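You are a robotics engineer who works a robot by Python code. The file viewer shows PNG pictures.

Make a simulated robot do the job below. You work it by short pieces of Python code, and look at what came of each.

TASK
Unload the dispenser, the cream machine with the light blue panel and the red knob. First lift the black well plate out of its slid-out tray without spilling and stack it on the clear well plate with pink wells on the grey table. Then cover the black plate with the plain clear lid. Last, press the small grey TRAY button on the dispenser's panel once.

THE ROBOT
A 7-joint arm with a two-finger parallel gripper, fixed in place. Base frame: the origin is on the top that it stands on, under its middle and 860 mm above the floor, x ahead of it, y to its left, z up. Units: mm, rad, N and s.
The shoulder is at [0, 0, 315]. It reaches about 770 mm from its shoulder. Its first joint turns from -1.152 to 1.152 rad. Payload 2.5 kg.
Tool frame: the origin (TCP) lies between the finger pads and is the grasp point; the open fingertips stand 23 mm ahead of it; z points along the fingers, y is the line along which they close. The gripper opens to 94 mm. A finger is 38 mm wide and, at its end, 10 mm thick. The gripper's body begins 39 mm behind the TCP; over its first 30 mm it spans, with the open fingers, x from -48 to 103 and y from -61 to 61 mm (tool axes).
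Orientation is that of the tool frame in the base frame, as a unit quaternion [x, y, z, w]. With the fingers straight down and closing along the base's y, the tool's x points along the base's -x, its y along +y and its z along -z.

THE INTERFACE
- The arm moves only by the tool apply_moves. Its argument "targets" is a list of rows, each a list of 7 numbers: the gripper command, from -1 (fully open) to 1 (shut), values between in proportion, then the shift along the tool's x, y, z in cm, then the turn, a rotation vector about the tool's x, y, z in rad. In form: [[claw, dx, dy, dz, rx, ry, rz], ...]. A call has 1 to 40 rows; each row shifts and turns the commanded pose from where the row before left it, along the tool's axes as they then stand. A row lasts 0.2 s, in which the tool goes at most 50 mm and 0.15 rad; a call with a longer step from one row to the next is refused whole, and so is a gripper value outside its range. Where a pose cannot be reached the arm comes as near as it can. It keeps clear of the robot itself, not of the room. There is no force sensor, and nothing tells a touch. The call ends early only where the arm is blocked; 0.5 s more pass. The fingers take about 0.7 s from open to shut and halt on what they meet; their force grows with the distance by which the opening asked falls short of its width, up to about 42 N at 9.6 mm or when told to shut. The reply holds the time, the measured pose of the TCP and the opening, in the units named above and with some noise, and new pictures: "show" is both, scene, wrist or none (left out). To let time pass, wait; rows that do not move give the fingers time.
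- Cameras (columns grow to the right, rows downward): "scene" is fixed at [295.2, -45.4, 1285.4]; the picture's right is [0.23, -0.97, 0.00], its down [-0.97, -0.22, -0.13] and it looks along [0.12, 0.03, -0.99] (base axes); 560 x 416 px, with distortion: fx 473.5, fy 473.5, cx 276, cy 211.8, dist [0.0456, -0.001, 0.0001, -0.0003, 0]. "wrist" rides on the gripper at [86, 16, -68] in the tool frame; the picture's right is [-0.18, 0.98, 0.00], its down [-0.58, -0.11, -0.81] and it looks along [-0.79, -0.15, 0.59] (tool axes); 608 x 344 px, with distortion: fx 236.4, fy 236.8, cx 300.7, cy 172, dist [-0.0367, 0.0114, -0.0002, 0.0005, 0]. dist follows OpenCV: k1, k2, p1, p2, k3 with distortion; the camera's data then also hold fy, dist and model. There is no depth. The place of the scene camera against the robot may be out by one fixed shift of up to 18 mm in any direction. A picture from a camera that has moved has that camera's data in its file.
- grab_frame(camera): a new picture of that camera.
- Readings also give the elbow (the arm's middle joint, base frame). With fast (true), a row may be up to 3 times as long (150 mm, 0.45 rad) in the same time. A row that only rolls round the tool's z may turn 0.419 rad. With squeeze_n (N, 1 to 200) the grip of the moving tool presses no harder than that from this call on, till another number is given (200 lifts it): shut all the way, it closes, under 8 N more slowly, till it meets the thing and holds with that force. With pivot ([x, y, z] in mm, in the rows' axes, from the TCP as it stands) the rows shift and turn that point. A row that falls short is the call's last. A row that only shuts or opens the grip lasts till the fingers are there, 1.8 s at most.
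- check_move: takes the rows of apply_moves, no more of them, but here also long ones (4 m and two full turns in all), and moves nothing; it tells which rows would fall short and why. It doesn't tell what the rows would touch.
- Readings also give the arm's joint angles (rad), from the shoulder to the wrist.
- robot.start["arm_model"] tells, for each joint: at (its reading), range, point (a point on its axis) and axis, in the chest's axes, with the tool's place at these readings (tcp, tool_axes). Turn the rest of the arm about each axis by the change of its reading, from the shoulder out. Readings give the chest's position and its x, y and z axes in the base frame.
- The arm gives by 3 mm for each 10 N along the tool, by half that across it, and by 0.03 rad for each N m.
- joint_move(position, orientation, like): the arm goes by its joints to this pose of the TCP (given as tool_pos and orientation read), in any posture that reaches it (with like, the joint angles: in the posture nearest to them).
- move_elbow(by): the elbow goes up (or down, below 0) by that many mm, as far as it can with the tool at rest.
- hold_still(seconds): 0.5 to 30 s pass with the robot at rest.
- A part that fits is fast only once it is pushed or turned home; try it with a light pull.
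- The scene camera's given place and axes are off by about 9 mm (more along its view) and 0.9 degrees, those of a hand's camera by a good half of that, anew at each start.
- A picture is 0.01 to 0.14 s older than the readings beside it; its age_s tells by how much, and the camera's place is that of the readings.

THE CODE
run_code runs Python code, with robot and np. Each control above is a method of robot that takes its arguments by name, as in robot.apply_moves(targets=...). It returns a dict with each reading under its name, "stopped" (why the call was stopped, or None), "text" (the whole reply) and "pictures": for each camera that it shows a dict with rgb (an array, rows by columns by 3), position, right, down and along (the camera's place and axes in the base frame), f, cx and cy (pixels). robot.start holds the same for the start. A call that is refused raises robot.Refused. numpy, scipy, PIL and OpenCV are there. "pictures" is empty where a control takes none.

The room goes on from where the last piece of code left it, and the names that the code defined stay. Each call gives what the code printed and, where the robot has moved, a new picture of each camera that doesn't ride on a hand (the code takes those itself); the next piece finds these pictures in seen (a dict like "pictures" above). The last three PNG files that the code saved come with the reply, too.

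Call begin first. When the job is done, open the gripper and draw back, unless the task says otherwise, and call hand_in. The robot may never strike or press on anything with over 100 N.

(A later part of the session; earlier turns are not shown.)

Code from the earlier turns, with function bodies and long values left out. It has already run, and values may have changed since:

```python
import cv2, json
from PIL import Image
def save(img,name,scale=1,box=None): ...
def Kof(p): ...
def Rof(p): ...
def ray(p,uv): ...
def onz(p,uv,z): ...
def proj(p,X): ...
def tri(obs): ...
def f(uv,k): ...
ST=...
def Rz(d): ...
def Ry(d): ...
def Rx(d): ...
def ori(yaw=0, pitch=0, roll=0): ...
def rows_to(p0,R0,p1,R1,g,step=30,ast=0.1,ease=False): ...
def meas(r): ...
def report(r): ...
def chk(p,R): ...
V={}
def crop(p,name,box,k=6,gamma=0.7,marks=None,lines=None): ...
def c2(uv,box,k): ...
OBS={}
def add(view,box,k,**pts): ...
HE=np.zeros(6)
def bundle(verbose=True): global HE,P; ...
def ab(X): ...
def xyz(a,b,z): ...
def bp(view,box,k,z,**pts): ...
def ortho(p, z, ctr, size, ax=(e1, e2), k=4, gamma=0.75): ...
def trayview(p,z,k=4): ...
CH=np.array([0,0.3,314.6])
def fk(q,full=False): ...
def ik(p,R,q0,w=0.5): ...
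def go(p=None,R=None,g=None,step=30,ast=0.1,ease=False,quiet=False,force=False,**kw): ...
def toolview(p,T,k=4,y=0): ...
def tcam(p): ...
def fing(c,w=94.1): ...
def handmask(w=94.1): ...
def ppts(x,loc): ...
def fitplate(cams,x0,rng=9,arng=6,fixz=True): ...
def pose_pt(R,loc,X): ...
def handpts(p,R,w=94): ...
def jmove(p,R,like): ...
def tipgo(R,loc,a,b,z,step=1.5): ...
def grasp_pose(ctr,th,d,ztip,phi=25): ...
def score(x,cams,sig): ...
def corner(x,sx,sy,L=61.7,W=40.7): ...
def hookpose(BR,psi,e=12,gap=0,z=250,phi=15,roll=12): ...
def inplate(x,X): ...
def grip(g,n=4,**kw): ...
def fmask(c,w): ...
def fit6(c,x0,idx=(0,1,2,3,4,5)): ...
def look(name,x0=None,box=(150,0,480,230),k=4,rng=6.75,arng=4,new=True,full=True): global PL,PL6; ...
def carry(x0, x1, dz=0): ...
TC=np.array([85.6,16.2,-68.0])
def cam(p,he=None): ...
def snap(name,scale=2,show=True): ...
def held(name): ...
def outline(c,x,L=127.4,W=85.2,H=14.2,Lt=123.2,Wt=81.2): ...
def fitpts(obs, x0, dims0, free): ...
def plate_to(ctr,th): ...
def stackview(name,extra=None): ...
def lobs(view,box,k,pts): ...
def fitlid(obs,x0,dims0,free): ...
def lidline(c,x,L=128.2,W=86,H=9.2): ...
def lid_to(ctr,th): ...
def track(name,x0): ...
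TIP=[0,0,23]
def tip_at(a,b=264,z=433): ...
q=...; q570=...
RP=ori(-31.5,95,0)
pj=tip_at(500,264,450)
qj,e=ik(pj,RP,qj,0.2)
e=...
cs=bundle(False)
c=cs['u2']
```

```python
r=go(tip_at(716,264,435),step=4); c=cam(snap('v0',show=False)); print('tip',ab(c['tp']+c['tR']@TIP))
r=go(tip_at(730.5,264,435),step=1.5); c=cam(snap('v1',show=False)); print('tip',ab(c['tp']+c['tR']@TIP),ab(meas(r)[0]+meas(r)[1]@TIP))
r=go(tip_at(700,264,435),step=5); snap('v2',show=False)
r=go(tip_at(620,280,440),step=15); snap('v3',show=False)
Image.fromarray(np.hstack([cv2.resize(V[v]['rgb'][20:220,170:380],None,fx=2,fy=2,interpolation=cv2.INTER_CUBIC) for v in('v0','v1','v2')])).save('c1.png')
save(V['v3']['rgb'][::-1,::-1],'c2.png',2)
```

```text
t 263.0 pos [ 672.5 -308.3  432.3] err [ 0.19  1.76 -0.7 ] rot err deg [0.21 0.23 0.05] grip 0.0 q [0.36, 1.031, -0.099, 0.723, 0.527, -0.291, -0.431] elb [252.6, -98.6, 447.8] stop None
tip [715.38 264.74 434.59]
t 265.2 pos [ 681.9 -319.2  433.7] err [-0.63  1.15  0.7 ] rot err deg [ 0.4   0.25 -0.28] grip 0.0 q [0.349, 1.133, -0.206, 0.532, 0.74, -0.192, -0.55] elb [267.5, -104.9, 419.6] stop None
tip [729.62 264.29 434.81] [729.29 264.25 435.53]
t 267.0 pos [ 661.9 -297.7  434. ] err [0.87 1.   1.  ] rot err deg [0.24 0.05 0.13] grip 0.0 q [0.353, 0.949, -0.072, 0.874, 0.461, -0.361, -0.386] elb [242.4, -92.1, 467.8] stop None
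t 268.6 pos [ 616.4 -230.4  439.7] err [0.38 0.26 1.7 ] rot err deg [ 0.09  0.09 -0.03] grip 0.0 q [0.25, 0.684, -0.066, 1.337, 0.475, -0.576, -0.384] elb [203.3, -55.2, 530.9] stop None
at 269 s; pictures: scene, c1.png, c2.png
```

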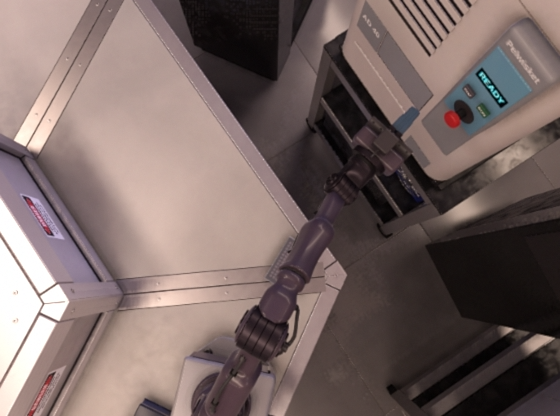

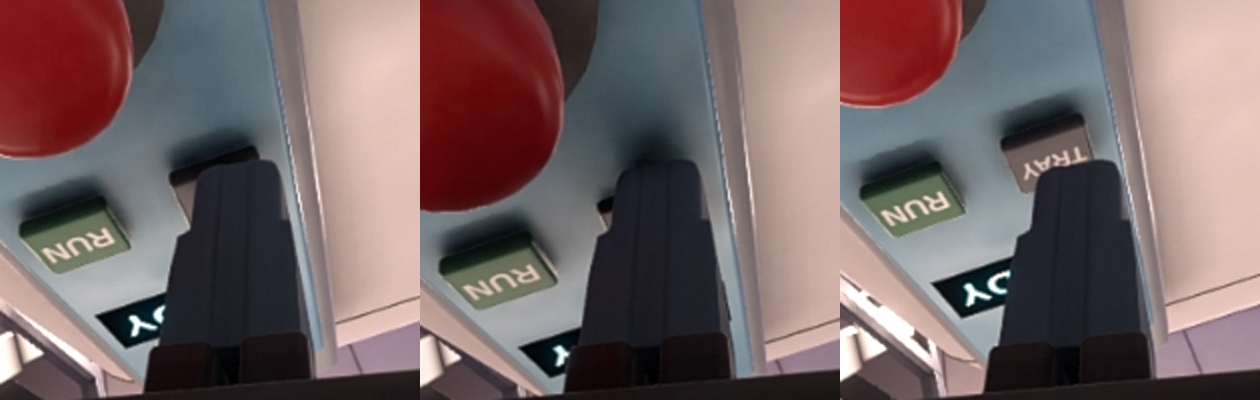

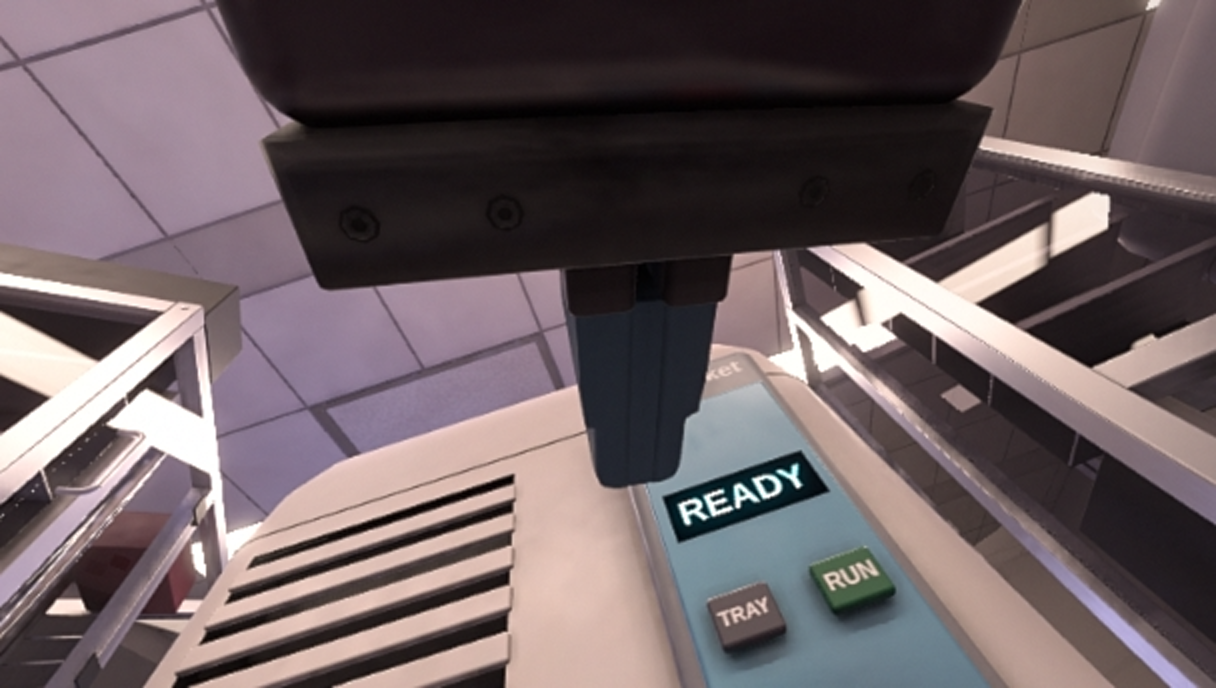

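```python
r=go([480,-190,480],ori(-28,92,0))
r=grip(-1,n=4,squeeze_n=200)
r=jmove([250,-270,520],ori(-30,0,0),[0.85,0.1,0,1.25,0,1.8,-0.3])
r=robot.hold_still(seconds=3)
S2=robot.grab_frame(camera='scene')['pictures']['scene']; save(S2['rgb'],'c1.png',2.5)
snap('z1')
```

```text
t 270.1 pos [ 481.4 -188.3  479.4] err [ 1.4  1.7 -0.6] rot err deg [0.19 0.12 0.17] grip 0.0 q [0.284, 0.169, -0.037, 1.944, 0.298, -0.595, -0.246] elb [73.5, -21.3, 606.6] stop None
t 271.8 pos [ 481.5 -188.4  479.3] err [ 1.5  1.6 -0.7] rot err deg [0.17 0.04 0.19] grip 93.9 q [0.284, 0.169, -0.037, 1.944, 0.298, -0.595, -0.246] elb [73.5, -21.3, 606.6] stop None
t 275.3 pos [ 250.1 -270.5  519.6] err [ 0.1 -0.5 -0.4] rot err deg [-0.03 -0.11  0.2 ] grip 93.9 q [0.754, 0.173, -0.087, 1.203, 0.016, 1.765, -0.318] elb [53.7, -55.3, 604.6] stop None
at 278 s; pictures: scene, c1.png, z1.png
```

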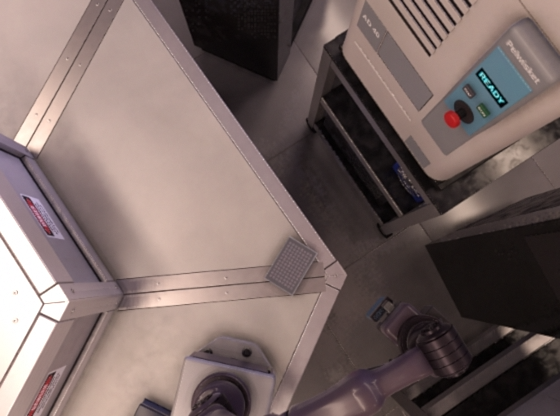

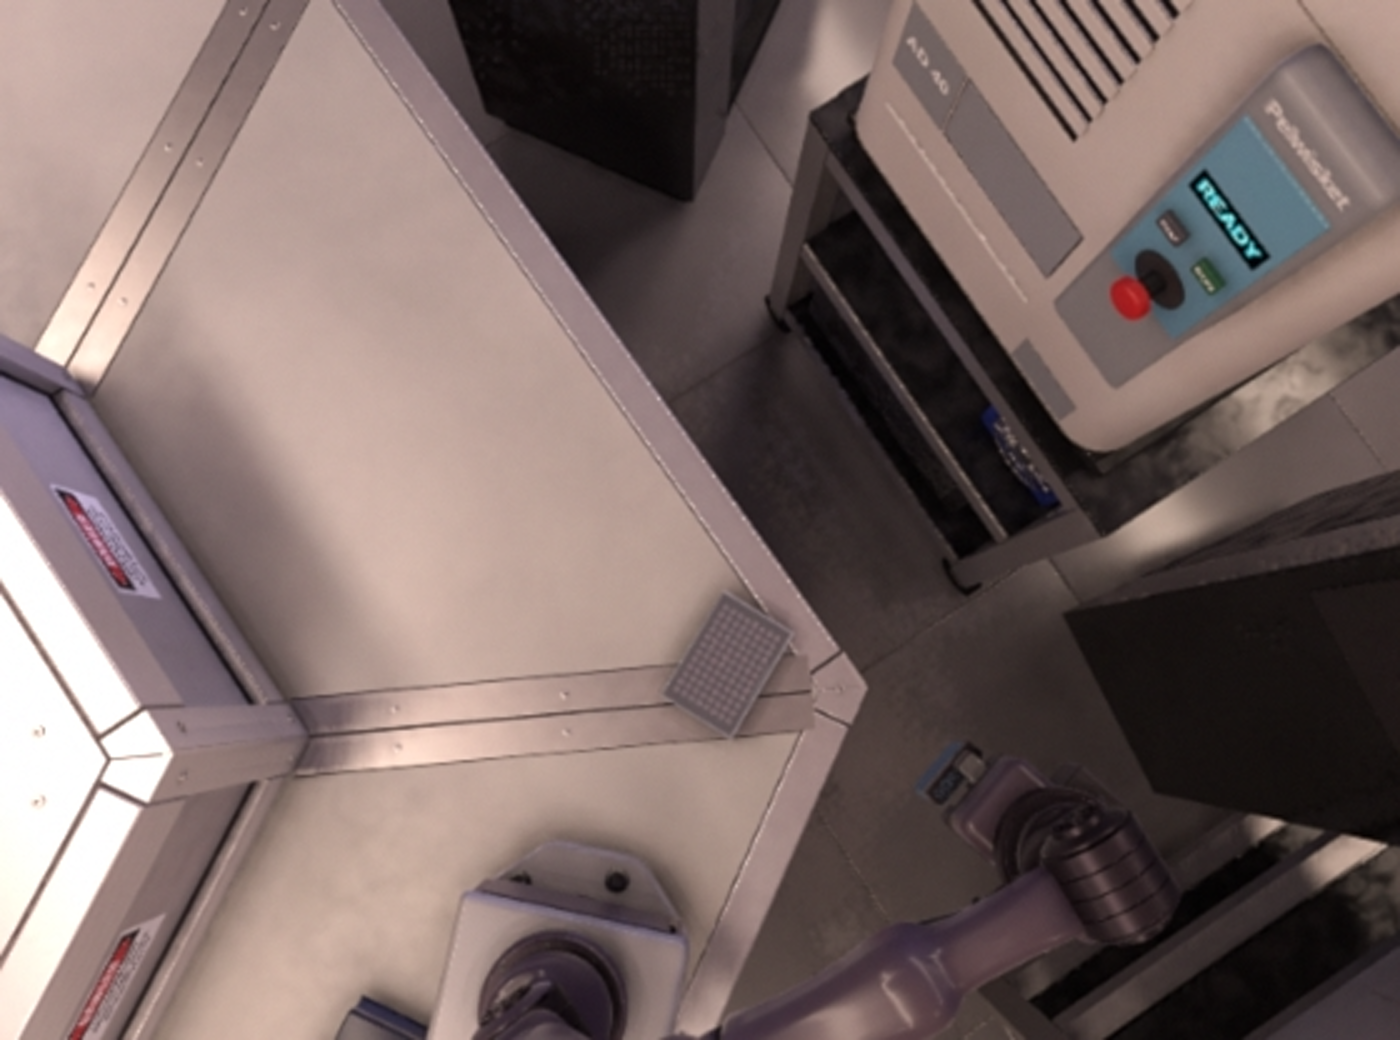

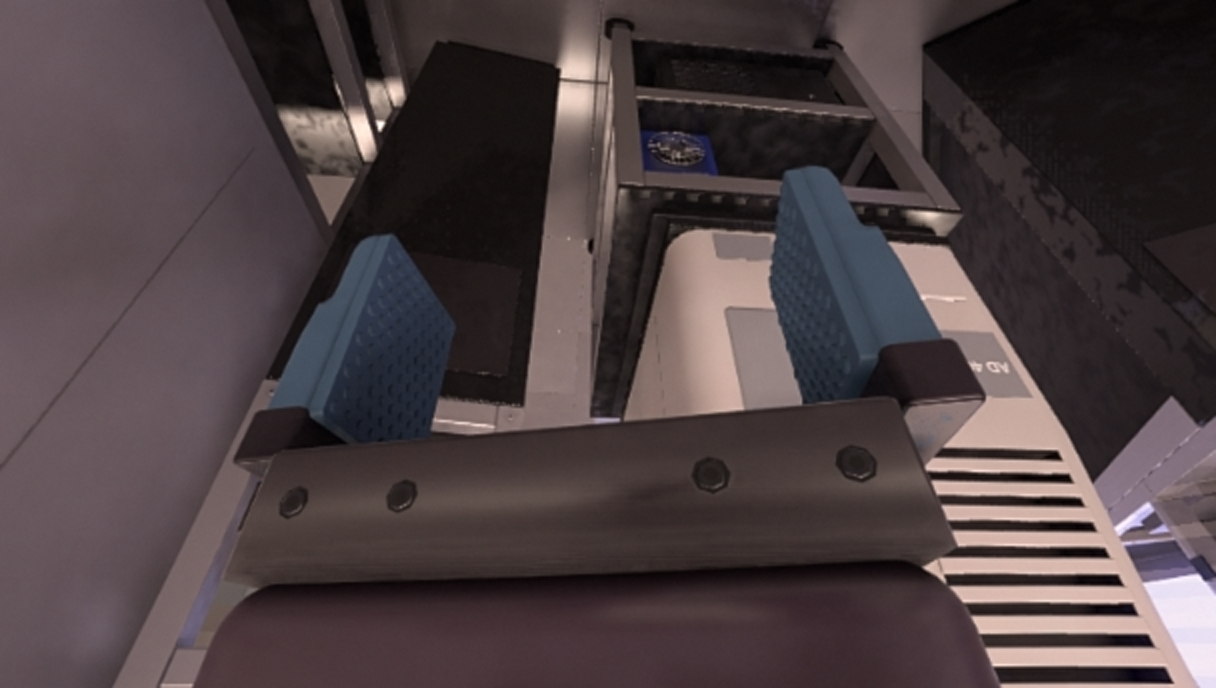

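Request:
hand_in()

```text
Handed in.
```

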